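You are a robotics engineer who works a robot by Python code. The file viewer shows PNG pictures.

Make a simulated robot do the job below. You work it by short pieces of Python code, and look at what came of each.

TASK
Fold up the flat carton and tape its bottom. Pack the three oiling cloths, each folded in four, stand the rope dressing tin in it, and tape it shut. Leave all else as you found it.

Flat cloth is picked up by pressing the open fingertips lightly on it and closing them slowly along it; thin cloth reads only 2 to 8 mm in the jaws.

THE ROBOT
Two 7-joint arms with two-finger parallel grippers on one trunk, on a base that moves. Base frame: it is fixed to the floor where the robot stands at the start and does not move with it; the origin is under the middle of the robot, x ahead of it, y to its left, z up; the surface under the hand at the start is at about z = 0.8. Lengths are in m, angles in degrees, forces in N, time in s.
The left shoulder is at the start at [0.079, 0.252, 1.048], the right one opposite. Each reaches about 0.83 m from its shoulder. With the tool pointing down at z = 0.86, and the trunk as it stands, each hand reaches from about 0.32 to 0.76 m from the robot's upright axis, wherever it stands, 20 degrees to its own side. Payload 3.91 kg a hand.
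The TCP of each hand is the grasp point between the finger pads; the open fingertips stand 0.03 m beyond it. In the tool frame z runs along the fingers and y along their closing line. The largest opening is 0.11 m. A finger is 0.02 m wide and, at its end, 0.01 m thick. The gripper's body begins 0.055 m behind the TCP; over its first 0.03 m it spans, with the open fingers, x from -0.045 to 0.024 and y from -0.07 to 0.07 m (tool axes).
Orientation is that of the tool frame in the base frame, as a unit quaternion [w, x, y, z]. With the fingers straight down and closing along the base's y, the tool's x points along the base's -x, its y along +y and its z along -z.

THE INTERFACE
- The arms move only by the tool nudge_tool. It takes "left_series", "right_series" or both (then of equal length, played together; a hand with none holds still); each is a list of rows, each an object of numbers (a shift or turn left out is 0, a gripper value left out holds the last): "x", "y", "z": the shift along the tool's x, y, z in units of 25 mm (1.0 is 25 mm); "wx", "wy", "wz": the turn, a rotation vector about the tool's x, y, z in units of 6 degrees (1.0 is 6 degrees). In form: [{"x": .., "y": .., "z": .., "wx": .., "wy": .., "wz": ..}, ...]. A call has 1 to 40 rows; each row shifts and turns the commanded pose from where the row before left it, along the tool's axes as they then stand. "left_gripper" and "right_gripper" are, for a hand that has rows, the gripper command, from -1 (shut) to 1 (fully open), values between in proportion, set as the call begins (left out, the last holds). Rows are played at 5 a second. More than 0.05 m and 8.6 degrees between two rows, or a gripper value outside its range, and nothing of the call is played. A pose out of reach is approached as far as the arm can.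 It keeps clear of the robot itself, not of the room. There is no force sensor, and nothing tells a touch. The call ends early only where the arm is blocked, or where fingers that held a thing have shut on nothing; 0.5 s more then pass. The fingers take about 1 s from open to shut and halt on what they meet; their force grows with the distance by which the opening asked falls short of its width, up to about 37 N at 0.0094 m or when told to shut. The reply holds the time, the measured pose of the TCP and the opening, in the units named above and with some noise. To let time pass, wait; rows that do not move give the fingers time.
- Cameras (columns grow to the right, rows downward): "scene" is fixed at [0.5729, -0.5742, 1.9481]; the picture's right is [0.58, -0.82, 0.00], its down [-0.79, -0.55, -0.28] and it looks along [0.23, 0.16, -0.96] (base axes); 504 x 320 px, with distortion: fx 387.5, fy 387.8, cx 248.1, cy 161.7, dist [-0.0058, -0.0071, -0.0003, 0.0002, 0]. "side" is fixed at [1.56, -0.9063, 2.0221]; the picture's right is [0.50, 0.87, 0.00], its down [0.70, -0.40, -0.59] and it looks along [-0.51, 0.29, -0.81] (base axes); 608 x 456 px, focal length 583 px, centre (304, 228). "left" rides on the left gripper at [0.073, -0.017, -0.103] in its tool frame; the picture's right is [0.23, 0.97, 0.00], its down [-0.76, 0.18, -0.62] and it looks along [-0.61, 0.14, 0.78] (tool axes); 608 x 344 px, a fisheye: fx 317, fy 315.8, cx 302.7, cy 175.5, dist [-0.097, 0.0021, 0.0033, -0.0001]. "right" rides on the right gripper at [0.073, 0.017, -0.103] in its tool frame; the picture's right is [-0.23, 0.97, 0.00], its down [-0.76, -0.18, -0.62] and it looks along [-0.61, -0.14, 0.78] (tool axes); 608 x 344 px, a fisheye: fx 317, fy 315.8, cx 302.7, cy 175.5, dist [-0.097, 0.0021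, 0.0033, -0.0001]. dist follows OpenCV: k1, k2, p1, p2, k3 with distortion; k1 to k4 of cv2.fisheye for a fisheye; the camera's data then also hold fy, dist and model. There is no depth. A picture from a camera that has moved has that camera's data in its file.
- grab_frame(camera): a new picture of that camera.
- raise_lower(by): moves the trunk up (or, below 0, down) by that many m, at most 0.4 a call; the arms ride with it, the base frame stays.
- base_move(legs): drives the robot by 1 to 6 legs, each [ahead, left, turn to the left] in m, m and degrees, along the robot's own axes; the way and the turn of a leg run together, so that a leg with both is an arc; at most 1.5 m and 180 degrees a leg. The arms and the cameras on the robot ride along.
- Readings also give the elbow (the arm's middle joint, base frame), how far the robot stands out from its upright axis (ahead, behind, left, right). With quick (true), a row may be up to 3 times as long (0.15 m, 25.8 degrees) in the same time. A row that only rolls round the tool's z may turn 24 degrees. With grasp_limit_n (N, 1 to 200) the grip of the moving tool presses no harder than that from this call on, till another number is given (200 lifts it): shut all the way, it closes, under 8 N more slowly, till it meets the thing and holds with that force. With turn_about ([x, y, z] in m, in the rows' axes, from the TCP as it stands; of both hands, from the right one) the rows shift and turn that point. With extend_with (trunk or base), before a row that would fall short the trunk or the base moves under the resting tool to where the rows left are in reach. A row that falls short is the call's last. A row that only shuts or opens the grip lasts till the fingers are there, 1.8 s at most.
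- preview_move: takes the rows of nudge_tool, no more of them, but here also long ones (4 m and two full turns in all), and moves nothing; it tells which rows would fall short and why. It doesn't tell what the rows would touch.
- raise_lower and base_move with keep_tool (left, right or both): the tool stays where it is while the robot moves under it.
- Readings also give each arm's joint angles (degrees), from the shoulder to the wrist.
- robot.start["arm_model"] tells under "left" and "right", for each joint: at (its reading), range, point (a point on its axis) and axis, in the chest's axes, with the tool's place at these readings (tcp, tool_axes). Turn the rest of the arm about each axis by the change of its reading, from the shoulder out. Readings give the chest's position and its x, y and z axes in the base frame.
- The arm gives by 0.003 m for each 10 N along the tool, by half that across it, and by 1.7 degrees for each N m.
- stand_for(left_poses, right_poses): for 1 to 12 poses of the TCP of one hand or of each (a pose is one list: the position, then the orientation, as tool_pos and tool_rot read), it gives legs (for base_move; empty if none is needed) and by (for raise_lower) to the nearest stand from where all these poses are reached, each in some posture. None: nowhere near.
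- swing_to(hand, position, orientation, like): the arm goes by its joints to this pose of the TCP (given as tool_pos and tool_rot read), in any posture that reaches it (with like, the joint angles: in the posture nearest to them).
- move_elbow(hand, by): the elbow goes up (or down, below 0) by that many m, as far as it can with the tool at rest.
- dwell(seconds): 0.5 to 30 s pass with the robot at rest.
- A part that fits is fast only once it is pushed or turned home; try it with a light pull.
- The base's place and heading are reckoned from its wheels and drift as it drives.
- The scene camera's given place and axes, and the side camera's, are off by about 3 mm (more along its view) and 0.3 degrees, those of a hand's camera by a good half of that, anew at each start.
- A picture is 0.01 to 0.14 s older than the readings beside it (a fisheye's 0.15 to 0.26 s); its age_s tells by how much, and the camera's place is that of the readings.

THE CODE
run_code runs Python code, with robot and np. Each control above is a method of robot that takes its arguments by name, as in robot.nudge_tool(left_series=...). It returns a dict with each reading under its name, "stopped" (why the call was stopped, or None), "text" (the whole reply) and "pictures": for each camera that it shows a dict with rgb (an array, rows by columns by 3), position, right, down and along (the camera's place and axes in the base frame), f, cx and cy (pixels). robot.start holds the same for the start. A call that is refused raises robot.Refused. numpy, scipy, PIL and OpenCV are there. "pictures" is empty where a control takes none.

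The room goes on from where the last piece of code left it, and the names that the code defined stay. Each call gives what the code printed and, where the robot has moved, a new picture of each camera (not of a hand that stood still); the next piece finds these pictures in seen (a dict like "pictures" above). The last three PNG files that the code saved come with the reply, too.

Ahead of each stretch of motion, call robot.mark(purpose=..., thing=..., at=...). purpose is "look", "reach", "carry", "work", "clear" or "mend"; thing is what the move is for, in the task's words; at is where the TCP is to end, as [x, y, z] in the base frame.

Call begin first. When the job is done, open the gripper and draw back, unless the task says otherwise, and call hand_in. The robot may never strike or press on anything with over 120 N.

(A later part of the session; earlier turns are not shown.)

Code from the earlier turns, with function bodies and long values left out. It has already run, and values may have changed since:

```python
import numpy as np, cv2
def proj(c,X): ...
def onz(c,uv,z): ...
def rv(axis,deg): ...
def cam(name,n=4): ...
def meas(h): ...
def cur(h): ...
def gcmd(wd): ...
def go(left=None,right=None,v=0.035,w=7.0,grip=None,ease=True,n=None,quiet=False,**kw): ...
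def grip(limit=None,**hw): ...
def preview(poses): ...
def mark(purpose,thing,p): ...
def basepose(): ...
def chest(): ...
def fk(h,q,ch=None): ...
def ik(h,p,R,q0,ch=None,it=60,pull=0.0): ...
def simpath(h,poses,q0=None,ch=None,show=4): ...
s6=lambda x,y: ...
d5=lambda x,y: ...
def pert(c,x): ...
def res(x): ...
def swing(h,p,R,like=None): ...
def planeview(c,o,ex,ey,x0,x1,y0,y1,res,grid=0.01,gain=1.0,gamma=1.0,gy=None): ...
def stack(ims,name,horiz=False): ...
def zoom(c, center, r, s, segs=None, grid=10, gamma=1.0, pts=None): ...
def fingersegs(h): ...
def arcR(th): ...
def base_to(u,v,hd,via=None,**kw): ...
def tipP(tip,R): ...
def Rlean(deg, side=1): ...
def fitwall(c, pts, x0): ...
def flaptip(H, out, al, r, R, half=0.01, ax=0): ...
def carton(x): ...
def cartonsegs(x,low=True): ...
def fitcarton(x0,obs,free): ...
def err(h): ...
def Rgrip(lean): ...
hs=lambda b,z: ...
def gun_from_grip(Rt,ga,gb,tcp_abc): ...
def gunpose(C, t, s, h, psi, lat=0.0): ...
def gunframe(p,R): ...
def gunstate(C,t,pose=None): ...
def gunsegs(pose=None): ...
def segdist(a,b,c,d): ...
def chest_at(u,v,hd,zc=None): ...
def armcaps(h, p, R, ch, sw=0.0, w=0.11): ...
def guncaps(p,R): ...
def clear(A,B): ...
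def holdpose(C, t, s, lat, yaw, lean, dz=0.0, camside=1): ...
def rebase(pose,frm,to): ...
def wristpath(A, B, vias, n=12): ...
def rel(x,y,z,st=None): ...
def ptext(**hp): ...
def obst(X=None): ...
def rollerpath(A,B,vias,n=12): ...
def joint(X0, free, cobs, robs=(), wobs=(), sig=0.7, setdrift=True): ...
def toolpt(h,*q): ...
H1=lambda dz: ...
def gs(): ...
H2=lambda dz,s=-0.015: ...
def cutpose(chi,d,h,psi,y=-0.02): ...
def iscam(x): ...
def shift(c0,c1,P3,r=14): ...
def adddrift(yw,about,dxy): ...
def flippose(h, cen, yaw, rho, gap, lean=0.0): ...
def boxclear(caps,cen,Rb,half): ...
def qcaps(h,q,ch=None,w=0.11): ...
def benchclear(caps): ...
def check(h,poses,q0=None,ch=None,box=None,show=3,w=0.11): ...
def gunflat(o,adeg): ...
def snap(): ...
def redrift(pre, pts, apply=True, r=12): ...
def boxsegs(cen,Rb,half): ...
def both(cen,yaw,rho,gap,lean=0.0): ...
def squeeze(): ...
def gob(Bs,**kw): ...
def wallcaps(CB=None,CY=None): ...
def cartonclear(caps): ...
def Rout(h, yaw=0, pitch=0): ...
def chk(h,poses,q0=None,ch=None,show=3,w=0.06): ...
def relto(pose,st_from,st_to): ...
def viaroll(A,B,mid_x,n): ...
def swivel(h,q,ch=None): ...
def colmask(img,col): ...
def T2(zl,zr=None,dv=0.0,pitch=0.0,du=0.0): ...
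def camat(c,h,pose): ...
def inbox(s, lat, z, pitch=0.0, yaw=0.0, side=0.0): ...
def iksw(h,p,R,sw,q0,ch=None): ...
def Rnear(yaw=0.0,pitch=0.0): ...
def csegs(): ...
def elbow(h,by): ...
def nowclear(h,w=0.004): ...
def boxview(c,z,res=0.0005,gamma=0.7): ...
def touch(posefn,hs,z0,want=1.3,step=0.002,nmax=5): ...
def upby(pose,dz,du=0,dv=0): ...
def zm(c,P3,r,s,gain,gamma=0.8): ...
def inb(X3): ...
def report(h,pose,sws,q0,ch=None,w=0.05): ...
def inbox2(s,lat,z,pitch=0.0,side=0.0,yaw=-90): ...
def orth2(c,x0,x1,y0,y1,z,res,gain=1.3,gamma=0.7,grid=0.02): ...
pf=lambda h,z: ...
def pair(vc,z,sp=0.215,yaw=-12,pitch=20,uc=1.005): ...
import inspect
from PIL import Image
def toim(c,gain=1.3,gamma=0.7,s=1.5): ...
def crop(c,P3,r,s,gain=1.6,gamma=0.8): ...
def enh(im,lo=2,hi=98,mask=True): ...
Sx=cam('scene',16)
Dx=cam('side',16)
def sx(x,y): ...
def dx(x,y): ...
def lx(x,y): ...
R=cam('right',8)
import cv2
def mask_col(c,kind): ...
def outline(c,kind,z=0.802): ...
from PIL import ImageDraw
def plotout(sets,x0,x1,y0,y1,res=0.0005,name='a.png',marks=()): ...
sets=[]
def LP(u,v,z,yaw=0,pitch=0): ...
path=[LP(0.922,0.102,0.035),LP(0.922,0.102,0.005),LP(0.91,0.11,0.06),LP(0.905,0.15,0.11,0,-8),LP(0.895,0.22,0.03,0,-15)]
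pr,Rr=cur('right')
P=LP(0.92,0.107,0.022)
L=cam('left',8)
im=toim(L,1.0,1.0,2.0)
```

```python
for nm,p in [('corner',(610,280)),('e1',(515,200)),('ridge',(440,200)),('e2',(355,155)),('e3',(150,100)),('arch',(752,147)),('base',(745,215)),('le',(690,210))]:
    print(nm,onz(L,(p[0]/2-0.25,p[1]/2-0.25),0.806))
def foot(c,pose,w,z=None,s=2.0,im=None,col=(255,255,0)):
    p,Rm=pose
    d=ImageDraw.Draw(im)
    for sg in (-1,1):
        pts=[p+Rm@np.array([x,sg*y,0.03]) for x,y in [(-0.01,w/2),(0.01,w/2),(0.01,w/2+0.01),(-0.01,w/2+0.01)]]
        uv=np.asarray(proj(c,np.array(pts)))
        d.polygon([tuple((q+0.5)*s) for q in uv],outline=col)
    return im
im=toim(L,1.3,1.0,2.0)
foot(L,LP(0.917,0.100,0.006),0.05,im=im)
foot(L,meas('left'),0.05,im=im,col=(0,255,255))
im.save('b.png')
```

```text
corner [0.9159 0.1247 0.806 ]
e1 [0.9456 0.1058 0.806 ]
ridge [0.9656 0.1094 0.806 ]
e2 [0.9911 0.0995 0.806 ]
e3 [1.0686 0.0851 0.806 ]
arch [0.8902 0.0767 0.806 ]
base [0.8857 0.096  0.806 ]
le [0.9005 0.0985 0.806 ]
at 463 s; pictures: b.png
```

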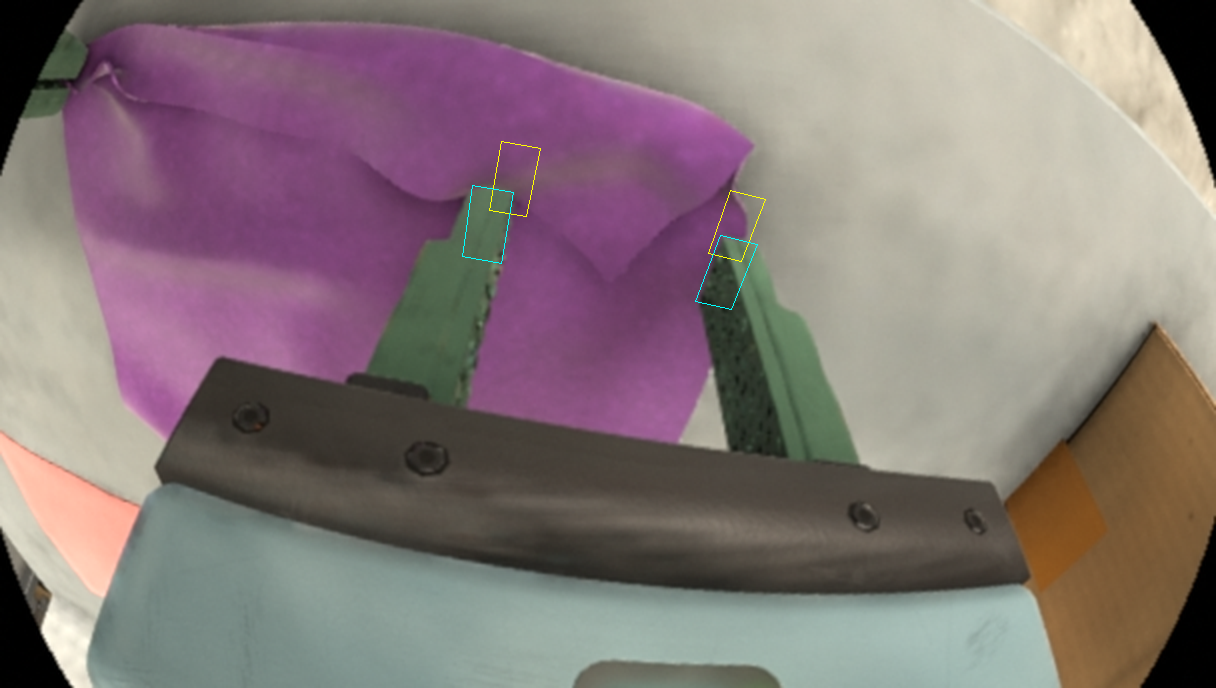

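```python
fn=lambda z: LP(0.919,0.102,z)
go(left=[fn(0.0065)],v=0.012)
print(err('left'))
L=cam('left',4); toim(L,1.3,1.0,2.0).save('b.png')
```

```text
left p [0.9191 0.1012 0.836 ] z [-0.     0.006 -1.   ] x [-0.001 -1.    -0.006] err mm [ 0.1 -0.8 -0.5] deg 0.3 w 0.0498 q [89.6, 32.1, -112.1, 106.4, 69.2, -66.1, 75.8] elb [0.66 0.   1.16]
[ 0.0644 -0.8167 -0.5   ]
at 464 s; pictures: scene, left, side, b.png
```

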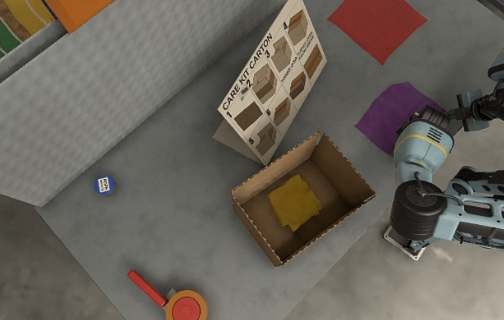

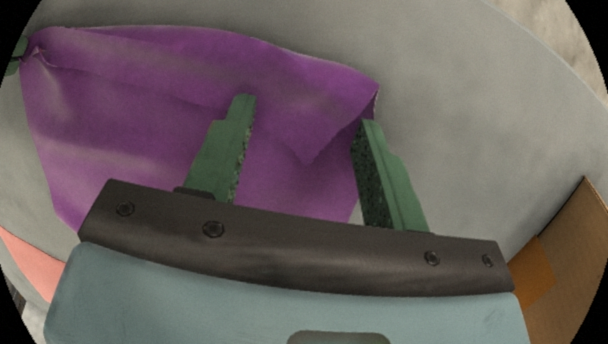

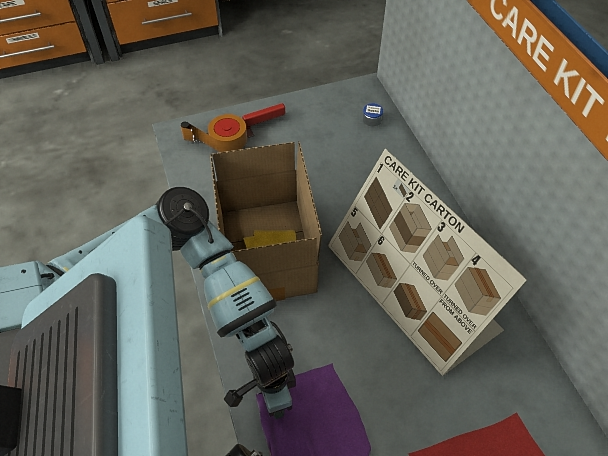

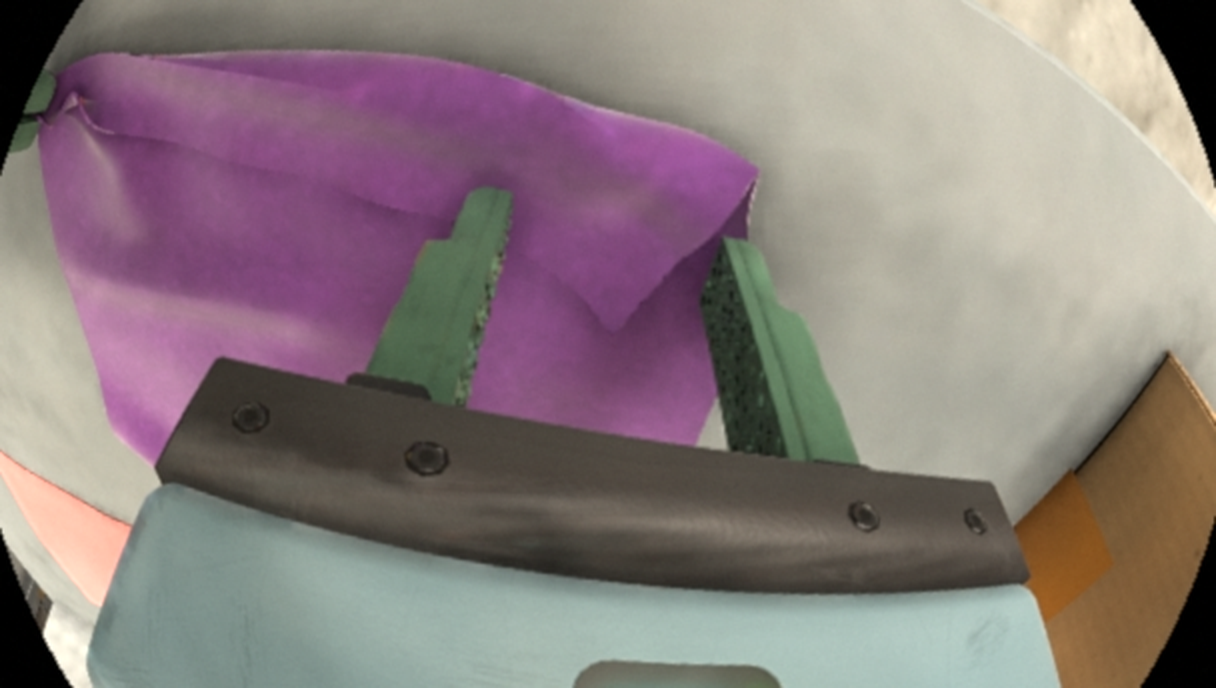

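```python
go(left=[fn(0.0058)],n=1,quiet=True)
grip(7.5,left=0.0)
L=cam('left',4); a=toim(L,1.3,1.0,1.6)
a.save('b.png')
```

```text
left p [0.9196 0.1013 0.8358] z [ 0.003  0.003 -1.   ] x [-0.001 -1.    -0.003] err mm [ 0.6 -0.7  0. ] deg 0.2 w 0.0019 q [89.5, 32.1, -112.0, 106.3, 69.2, -66.0, 75.8] elb [0.66 0.01 1.16]
at 468 s; pictures: scene, left, side, b.png
```

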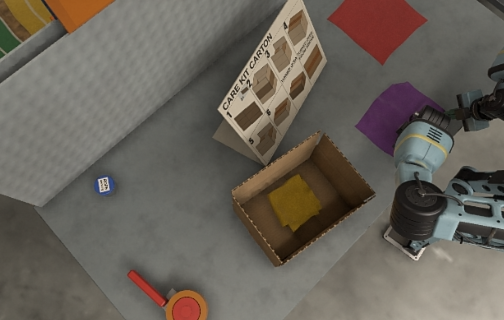

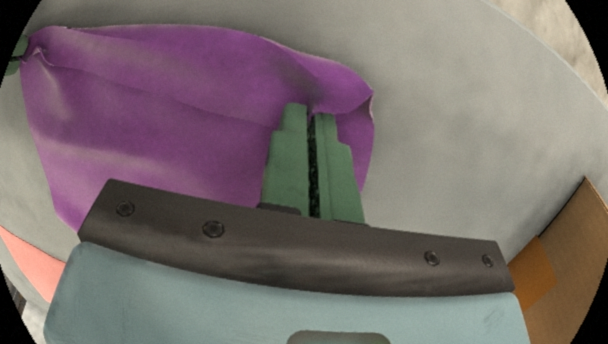

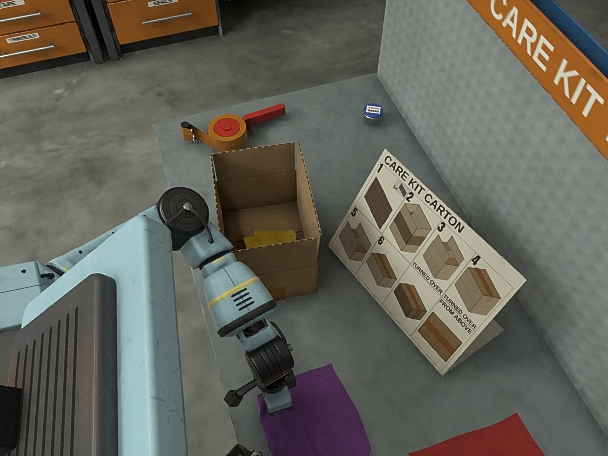

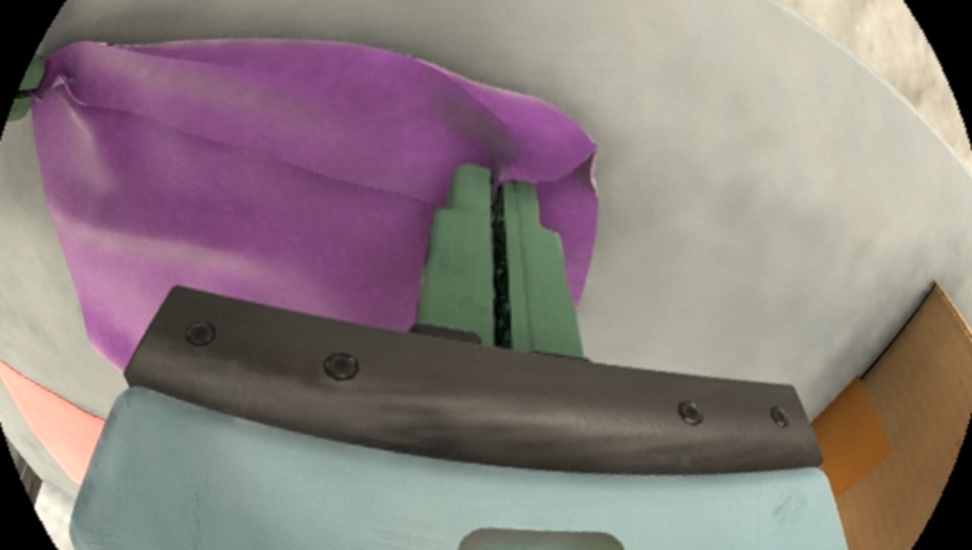

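```python
def FO(v,z,pl=0,prr=20,yr=-27,ul=0.908,ur=1.104,dvr=0.0,yl=0):
    return {'left':tipP(np.array([ul,v,0.8+z]),Rnear(yl,pl)),'right':tipP(np.array([ur,v+dvr,0.8+z]),Rout('right',yr,prr))}
Bs=[FO(0.10,0.045,0,16,-24,0.914,1.108,-0.02),FO(0.125,0.092,-3,8,-18,0.908,1.104,0.0)]
B2=[FO(0.17,0.088,-8,-3,-12),FO(0.21,0.05,-13,-12,-8),FO(0.232,0.02,-16,-18,-5)]
check('left',[b['left'] for b in Bs+B2],show=1); check('right',[b['right'] for b in Bs+B2],show=1)
mark('work','purple oiling cloth',B2[-1]['left'][0])
ok=gob(Bs,v=0.018)
S=snap(); L=cam('left',4); R=cam('right',4)
stack([crop(S['S'],[1.0,0.16,0.81],60,6,2.0),crop(S['D'],[0.95,0.16,0.81],60,6,2.0)],'a.png',True)
stack([toim(L,1.2,1.0,1.6),toim(R,1.5,1.0,1.6)],'b.png')
```

```text
l 0 [  92.   35. -108.  111.   72.  -71.   75.] card 0.296 bench 0.045  
l 1 [  95.   38. -103.  110.   79.  -73.   69.] card 0.286 bench 0.089  
l 2 [ 93.  37. -99. 100.  83. -69.  59.] card 0.242 bench 0.079  
l 3 [ 87.  34. -96.  87.  86. -64.  47.] card 0.192 bench 0.036  
l 4 [ 82.  31. -94.  77.  89. -62.  39.] card 0.157 bench 0.003  
r 0 [  86.   16. -107.  114.   54.  -89.   44.] card 0.353 bench 0.028  
r 1 [  92.   20. -101.  109.   68.  -83.   25.] card 0.316 bench 0.083  
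r 2 [ 91.  20. -97.  93.  81. -80.   1.] card 0.267 bench 0.085  
r 3 [ 87.  14. -96.  71.  90. -80. -21.] card 0.213 bench 0.037  
r 4 [ 84.   6. -95.  50.  94. -83. -37.] card 0.170 bench 0.001  
left p [0.9066 0.124  0.9222] z [ 0.05  -0.    -0.999] x [-0.003 -1.    -0.   ] err mm [ 0.1 -1.   0.2] deg 0.2 w 0.0019 q [97.7, 37.4, -106.4, 110.3, 80.2, -70.6, 69.5] elb [ 0.63 -0.    1.21]
right p [1.1018 0.1203 0.922 ] z [ 0.044  0.129 -0.991] x [ 0.95  -0.313  0.001] err mm [-0.9 -0.7  0.3] deg 0.3 w 0.0019 q [88.7, 20.5, -97.5, 109.0, 66.3, -86.0, 24.3] elb [1.4  0.1  1.16]
at 470 s; pictures: scene, right, left, side, a.png, b.png
```

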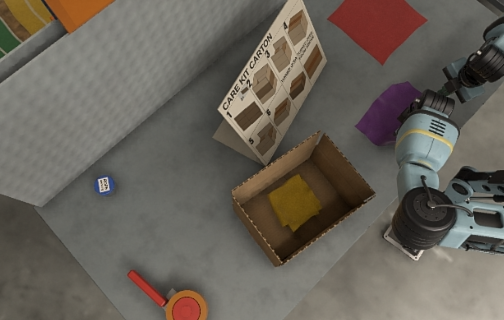

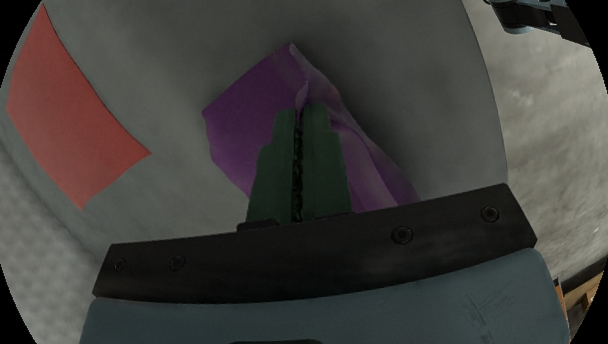

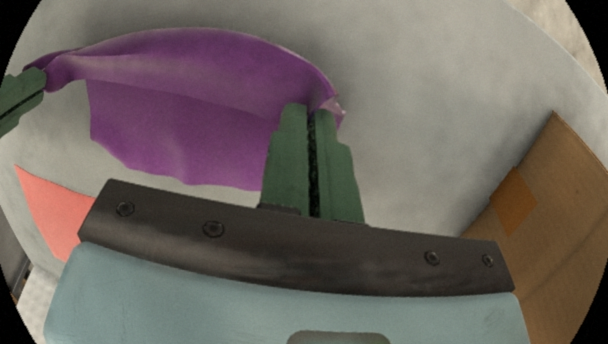

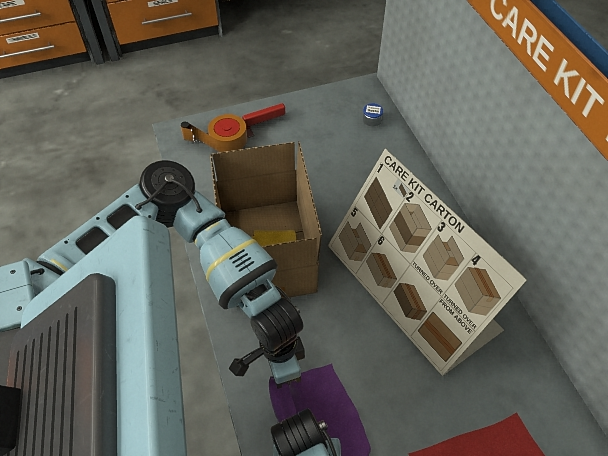

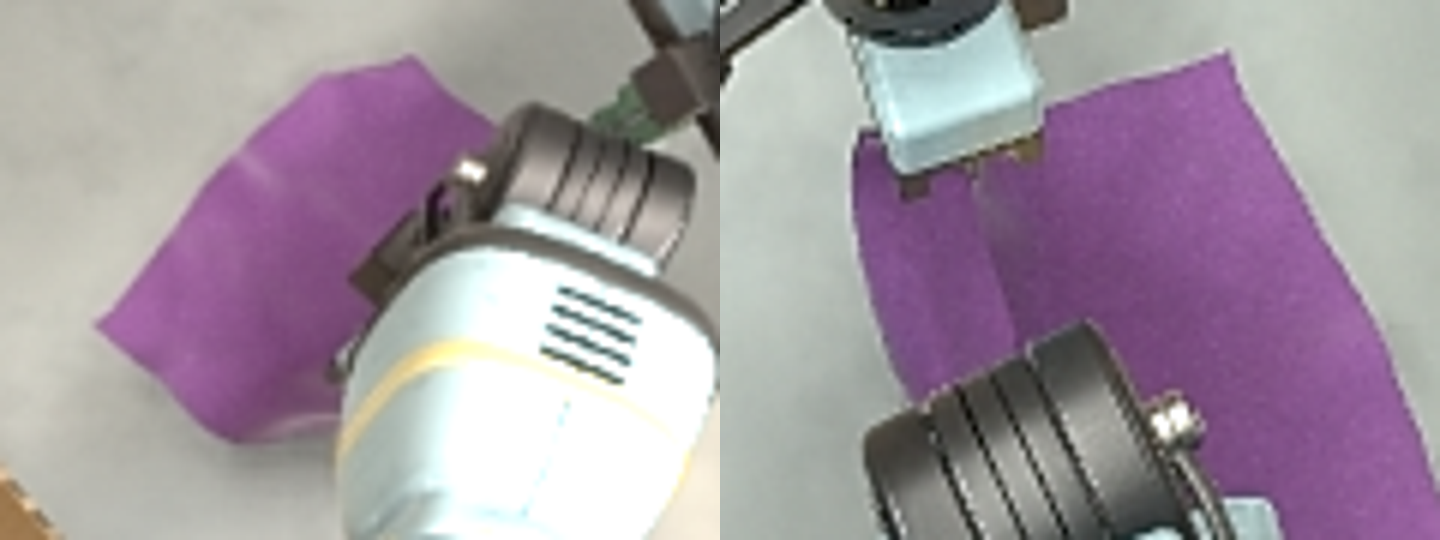

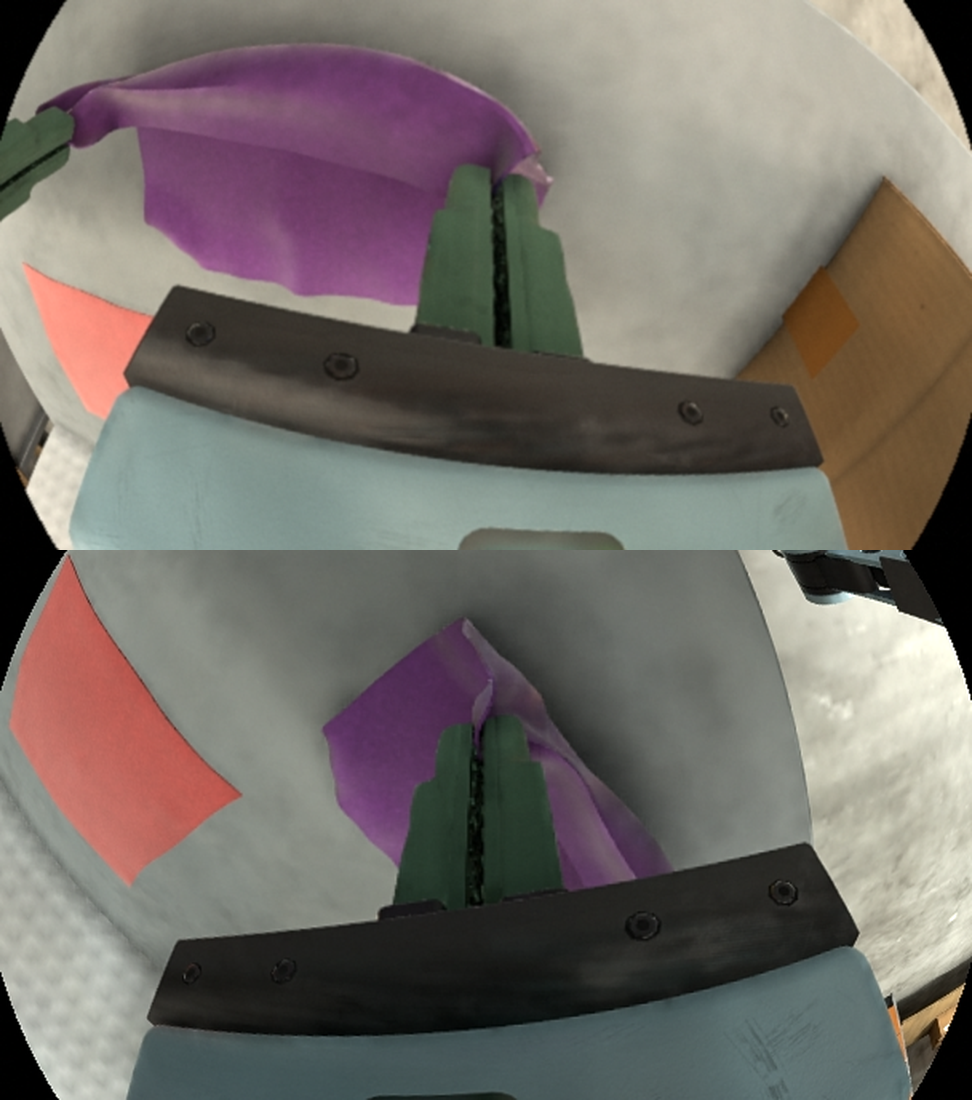

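```python
B2=[FO(0.17,0.085,-8,-3,-12,0.906,1.103),FO(0.208,0.05,-13,-12,-8,0.903,1.102,0.002)]
ok=gob(B2,v=0.018)
S=snap(); L=cam('left',4); R=cam('right',4)
stack([crop(S['S'],[1.0,0.18,0.81],60,6,2.0),crop(S['D'],[0.95,0.18,0.81],60,6,2.0)],'a.png',True)
stack([toim(L,1.2,1.0,1.6),toim(R,1.5,1.0,1.6)],'b.png')
```

```text
left p [0.8962 0.2068 0.879 ] z [ 0.229  0.004 -0.973] x [ 0.    -1.    -0.004] err mm [-0.1 -1.2 -0.2] deg 0.3 w 0.0019 q [90.2, 34.2, -102.1, 87.3, 89.5, -60.5, 46.9] elb [0.65 0.   1.17]
right p [1.1018 0.2152 0.8797] z [-0.029 -0.205 -0.978] x [ 0.991 -0.136 -0.   ] err mm [-1.1 -0.9  0.4] deg 0.2 w 0.0019 q [84.3, 14.0, -91.7, 70.5, 86.5, -82.6, -20.7] elb [1.36 0.09 1.13]
at 472 s; pictures: scene, right, left, side, a.png, b.png
```

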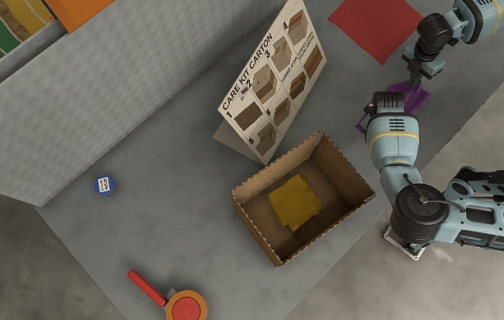

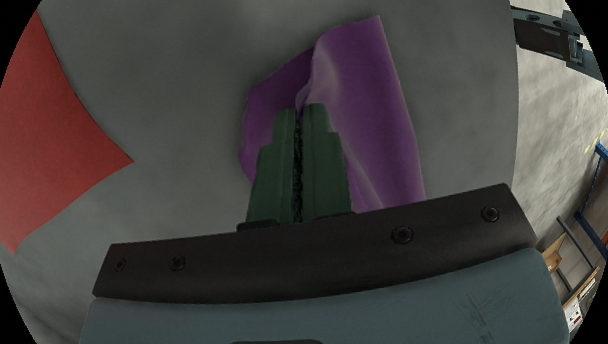

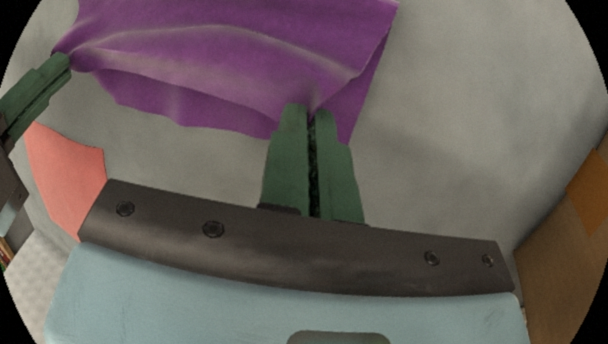

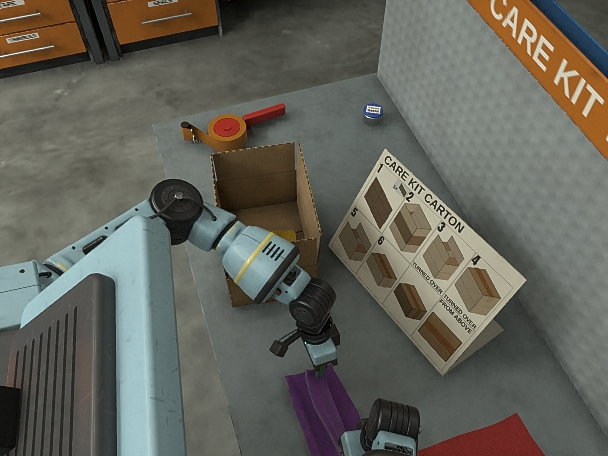

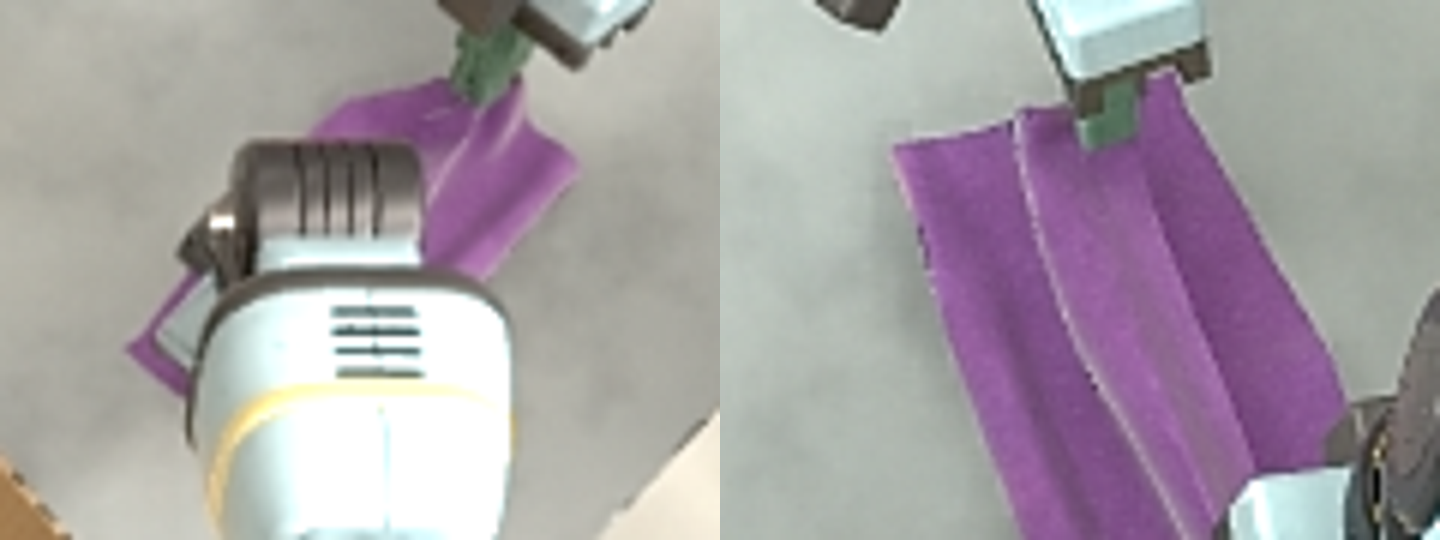

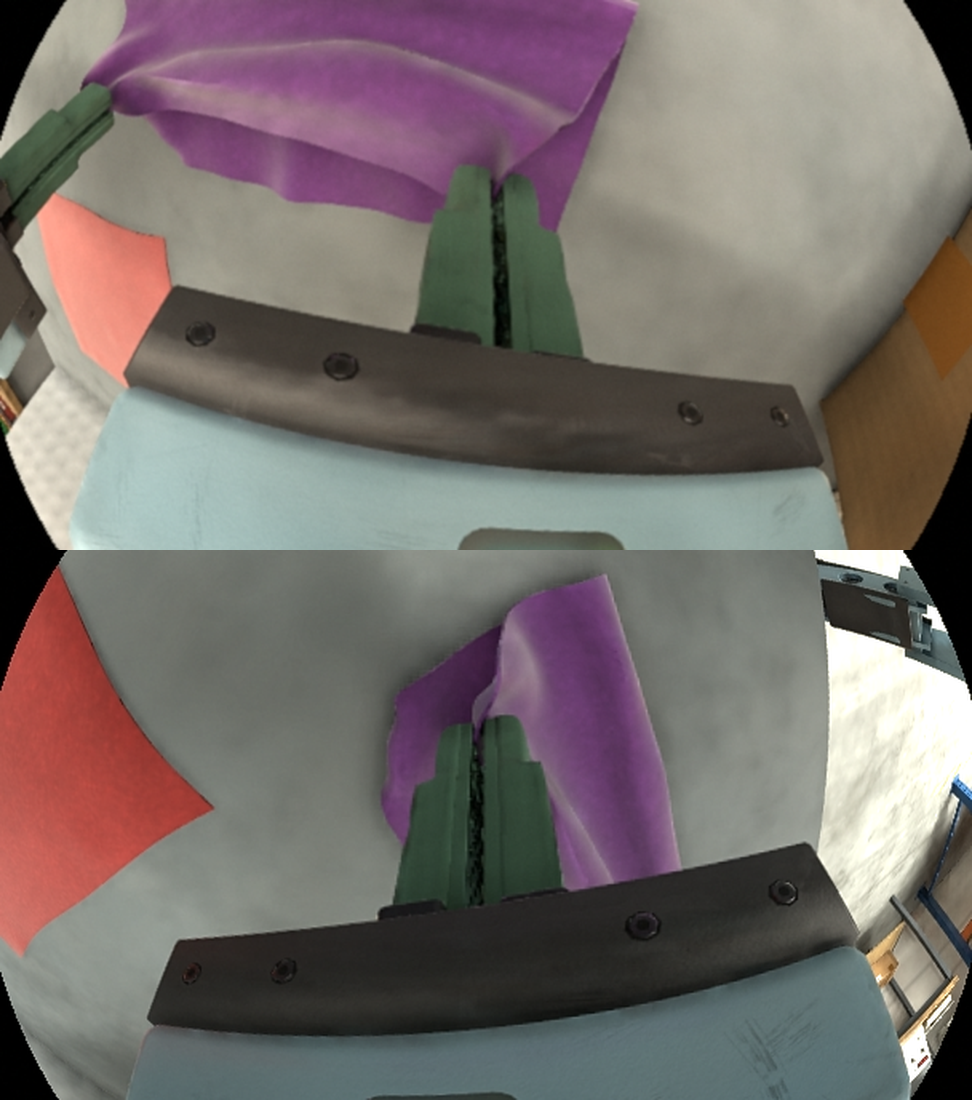

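```python
sets=[]
for c,col in [(S['S'],(255,255,255)),(S['D'],(120,120,255)),(L,(0,255,0)),(R,(255,80,80))]:
    sets.append((outline(c,'purple',0.804),col))
plotout(sets,0.84,1.18,0.06,0.32,0.0004,marks=[(0.903,0.208),(1.102,0.21)])
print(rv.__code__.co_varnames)
```

```text
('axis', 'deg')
at 472 s; pictures: a.png
```

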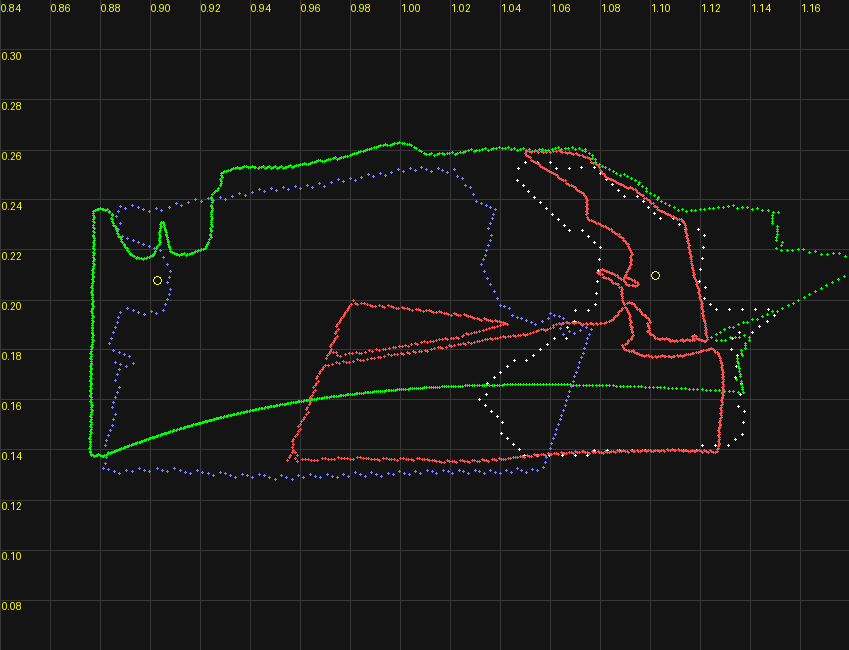

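```python
Xv=np.array([1.0,0,0])
def FO2(v,z,pl,prr,side=-13,yr=-5,ul=0.901,ur=1.102,dvr=0.002):
    return {'left':tipP(np.array([ul,v,0.8+z]),rv(Xv,pl)@Rnear(0,side)),'right':tipP(np.array([ur,v+dvr,0.8+z]),Rout('right',yr,prr))}
B3=[FO2(0.232,0.034,-7,-14,-10),FO2(0.246,0.018,-12,-15,-8)]
print(B3[-1])
check('left',[b['left'] for b in B3],show=1); check('right',[b['right'] for b in B3],show=1)
ok=gob(B3,v=0.012)
S=snap(); L=cam('left',4); R=cam('right',4)
stack([crop(S['S'],[1.0,0.18,0.81],60,6,2.0),crop(S['D'],[0.95,0.18,0.81],60,6,2.0)],'a.png',True)
stack([toim(L,1.2,1.0,1.6),toim(R,1.5,1.0,1.6)],'b.png')
```

```text
{'left': (array([0.8968, 0.2522, 0.8471]), array([[ 0.    , -0.9903,  0.1392],
       [-0.9781, -0.0289, -0.2059],
       [ 0.2079, -0.1361, -0.9686]])), 'right': (array([1.1027, 0.2557, 0.847 ]), array([[ 0.9962, -0.0842, -0.0226],
       [-0.0872, -0.9623, -0.2578],
       [ 0.    ,  0.2588, -0.9659]]))}
l 0 [  88.   25. -100.   70.   96.  -69.   38.] card 0.156 bench 0.023  
l 1 [ 86.  18. -98.  54.  98. -76.  31.] card 0.129 bench 0.009  
r 0 [ 84.   9. -92.  57.  89. -83. -32.] card 0.181 bench 0.019  
r 1 [ 82.   5. -92.  46.  90. -83. -39.] card 0.162 bench 0.002  
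left p [0.8973 0.2509 0.8464] z [ 0.143 -0.204 -0.969] x [ 0.003 -0.978  0.206] err mm [ 0.5 -1.3 -0.7] deg 0.3 w 0.0019 q [86.6, 17.9, -100.5, 55.0, 99.8, -74.4, 30.8] elb [0.73 0.04 1.14]
right p [1.1018 0.2556 0.8474] z [-0.019 -0.257 -0.966] x [ 0.996 -0.084  0.003] err mm [-0.9 -0.1  0.4] deg 0.2 w 0.0019 q [82.0, 4.6, -90.7, 46.2, 88.4, -83.5, -38.7] elb [1.31 0.09 1.12]
at 474 s; pictures: scene, right, left, side, a.png, b.png
```

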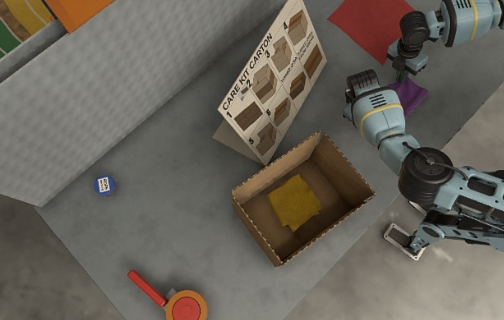

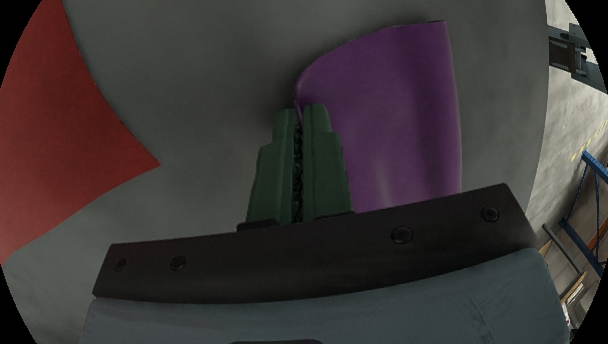

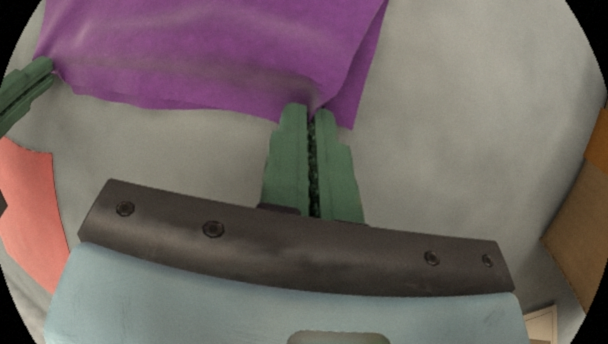

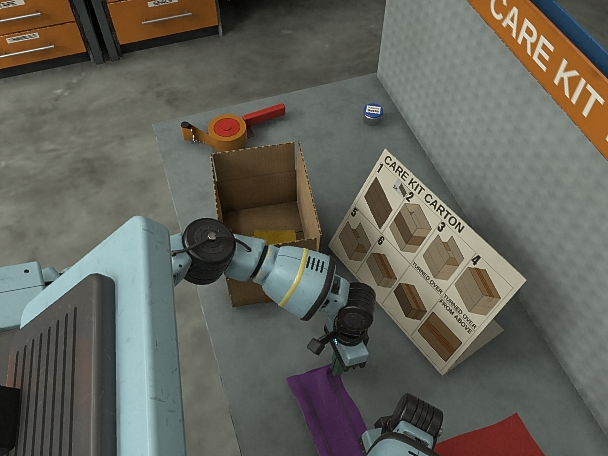

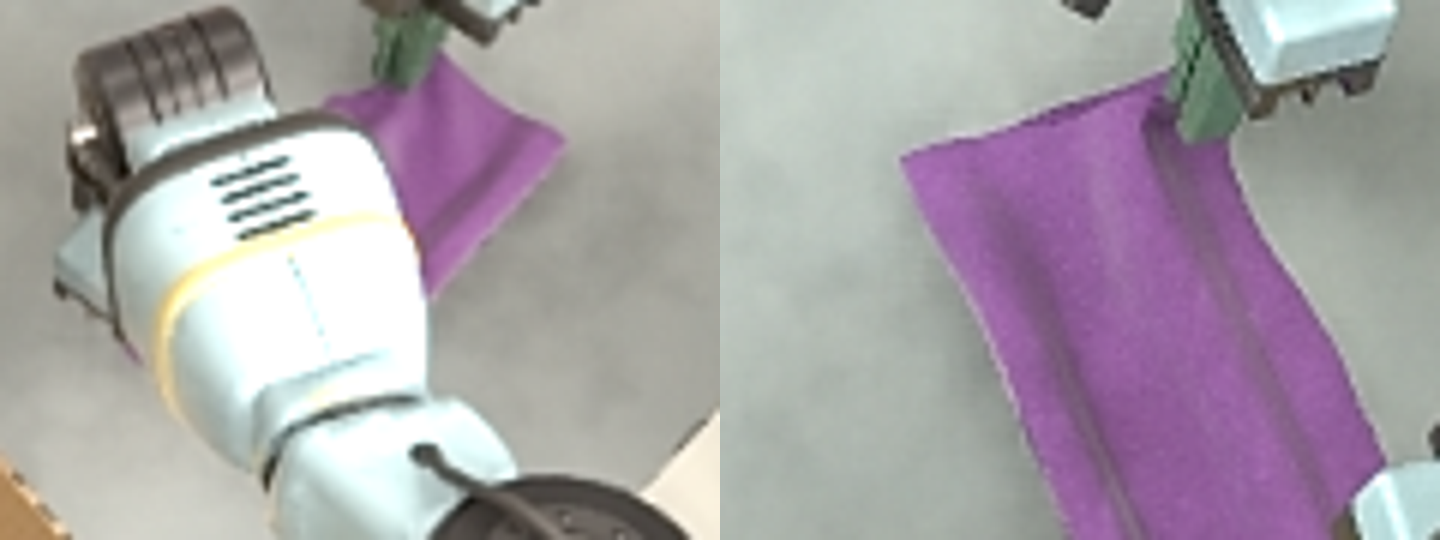

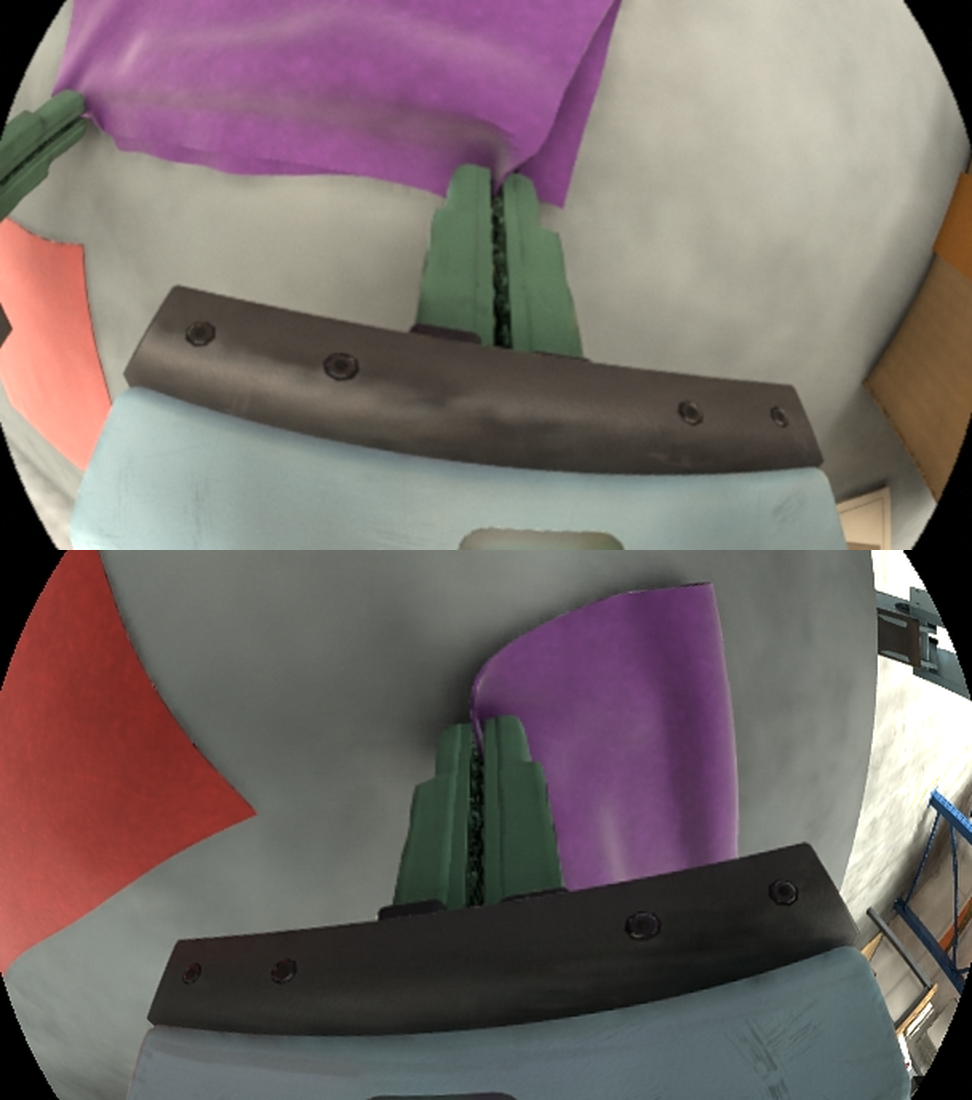

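```python
mark('clear','purple oiling cloth',[1.0,0.2,0.93])
grip(200,left=0.028,right=0.028)
pl,Rl=cur('left'); pr,Rr=cur('right')
A={'left':(pl+np.array([-0.004,0.006,0.03]),Rl),'right':(pr+np.array([0.01,0.018,0.028]),Rr)}
B={'left':LP(0.93,0.22,0.095),'right':tipP(np.array([1.20,0.24,0.92]),Rout('right',0,-3))}
C_={'left':LP(0.985,0.195,0.075),'right':tipP(np.array([1.30,0.20,0.96]),Rout('right',0,8))}
check('left',[x['left'] for x in (A,B,C_)],show=1); check('right',[x['right'] for x in (A,B,C_)],show=1)
ok=gob([A,B,C_],v=0.03)
S=snap(); L=cam('left',4); R=cam('right',4)
stack([crop(S['S'],[1.0,0.18,0.81],60,6,2.0),crop(S['D'],[0.95,0.18,0.81],60,6,2.0)],'a.png',True)
stack([toim(L,1.2,1.0,1.6),toim(R,1.5,1.0,1.6)],'b.png')
sets=[]
for c,col in [(S['S'],(255,255,255)),(S['D'],(120,120,255)),(L,(0,255,0)),(R,(255,80,80))]:
    sets.append((outline(c,'purple',0.804),col))
plotout(sets,0.84,1.18,0.06,0.32,0.0004,'c.png')
```

```text
left p [0.897  0.251  0.8464] z [ 0.141 -0.202 -0.969] x [ 0.002 -0.979  0.205] err mm [ 0.2 -1.2 -0.7] deg 0.3 w 0.0277 q [86.6, 18.0, -100.5, 55.1, 99.8, -74.3, 30.9] elb [0.73 0.04 1.14]
right p [1.1017 0.2555 0.847 ] z [-0.019 -0.257 -0.966] x [ 0.996 -0.084  0.003] err mm [-0.9 -0.2  0. ] deg 0.2 w 0.0277 q [82.0, 4.6, -90.7, 46.3, 88.4, -83.4, -38.7] elb [1.31 0.09 1.12]
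l 0 [ 89.  19. -98.  56.  99. -78.  31.] card 0.139 bench 0.039  
l 1 [  96.   24. -102.   85.   85.  -75.   57.] card 0.210 bench 0.095  
l 2 [  93.   19. -102.   87.   81.  -75.   65.] card 0.238 bench 0.075  
r 0 [ 85.   5. -90.  44.  91. -86. -41.] card 0.168 bench 0.030  
r 1 [ 92.  31. -92.  88.  84. -84. -28.] card 0.280 bench 0.117  
r 2 [ 96.  54. -92. 114.  76. -81. -23.] card 0.397 bench 0.151  
left p [0.985  0.1941 0.9047] z [-0.004 -0.002 -1.   ] x [ 0.002 -1.     0.002] err mm [-0.  -0.9 -0.3] deg 0.3 w 0.0277 q [97.0, 17.6, -107.3, 86.9, 85.4, -70.9, 66.0] elb [0.73 0.05 1.2 ]
right p [1.2992 0.1959 0.9908] z [-0.     0.142 -0.99 ] x [1.    0.001 0.   ] err mm [-0.8  0.   1.1] deg 0.2 w 0.0277 q [95.1, 53.5, -91.5, 114.4, 75.2, -81.8, -23.0] elb [1.57 0.02 1.21]
at 477 s; pictures: scene, right, left, side, a.png, b.png, c.png
```

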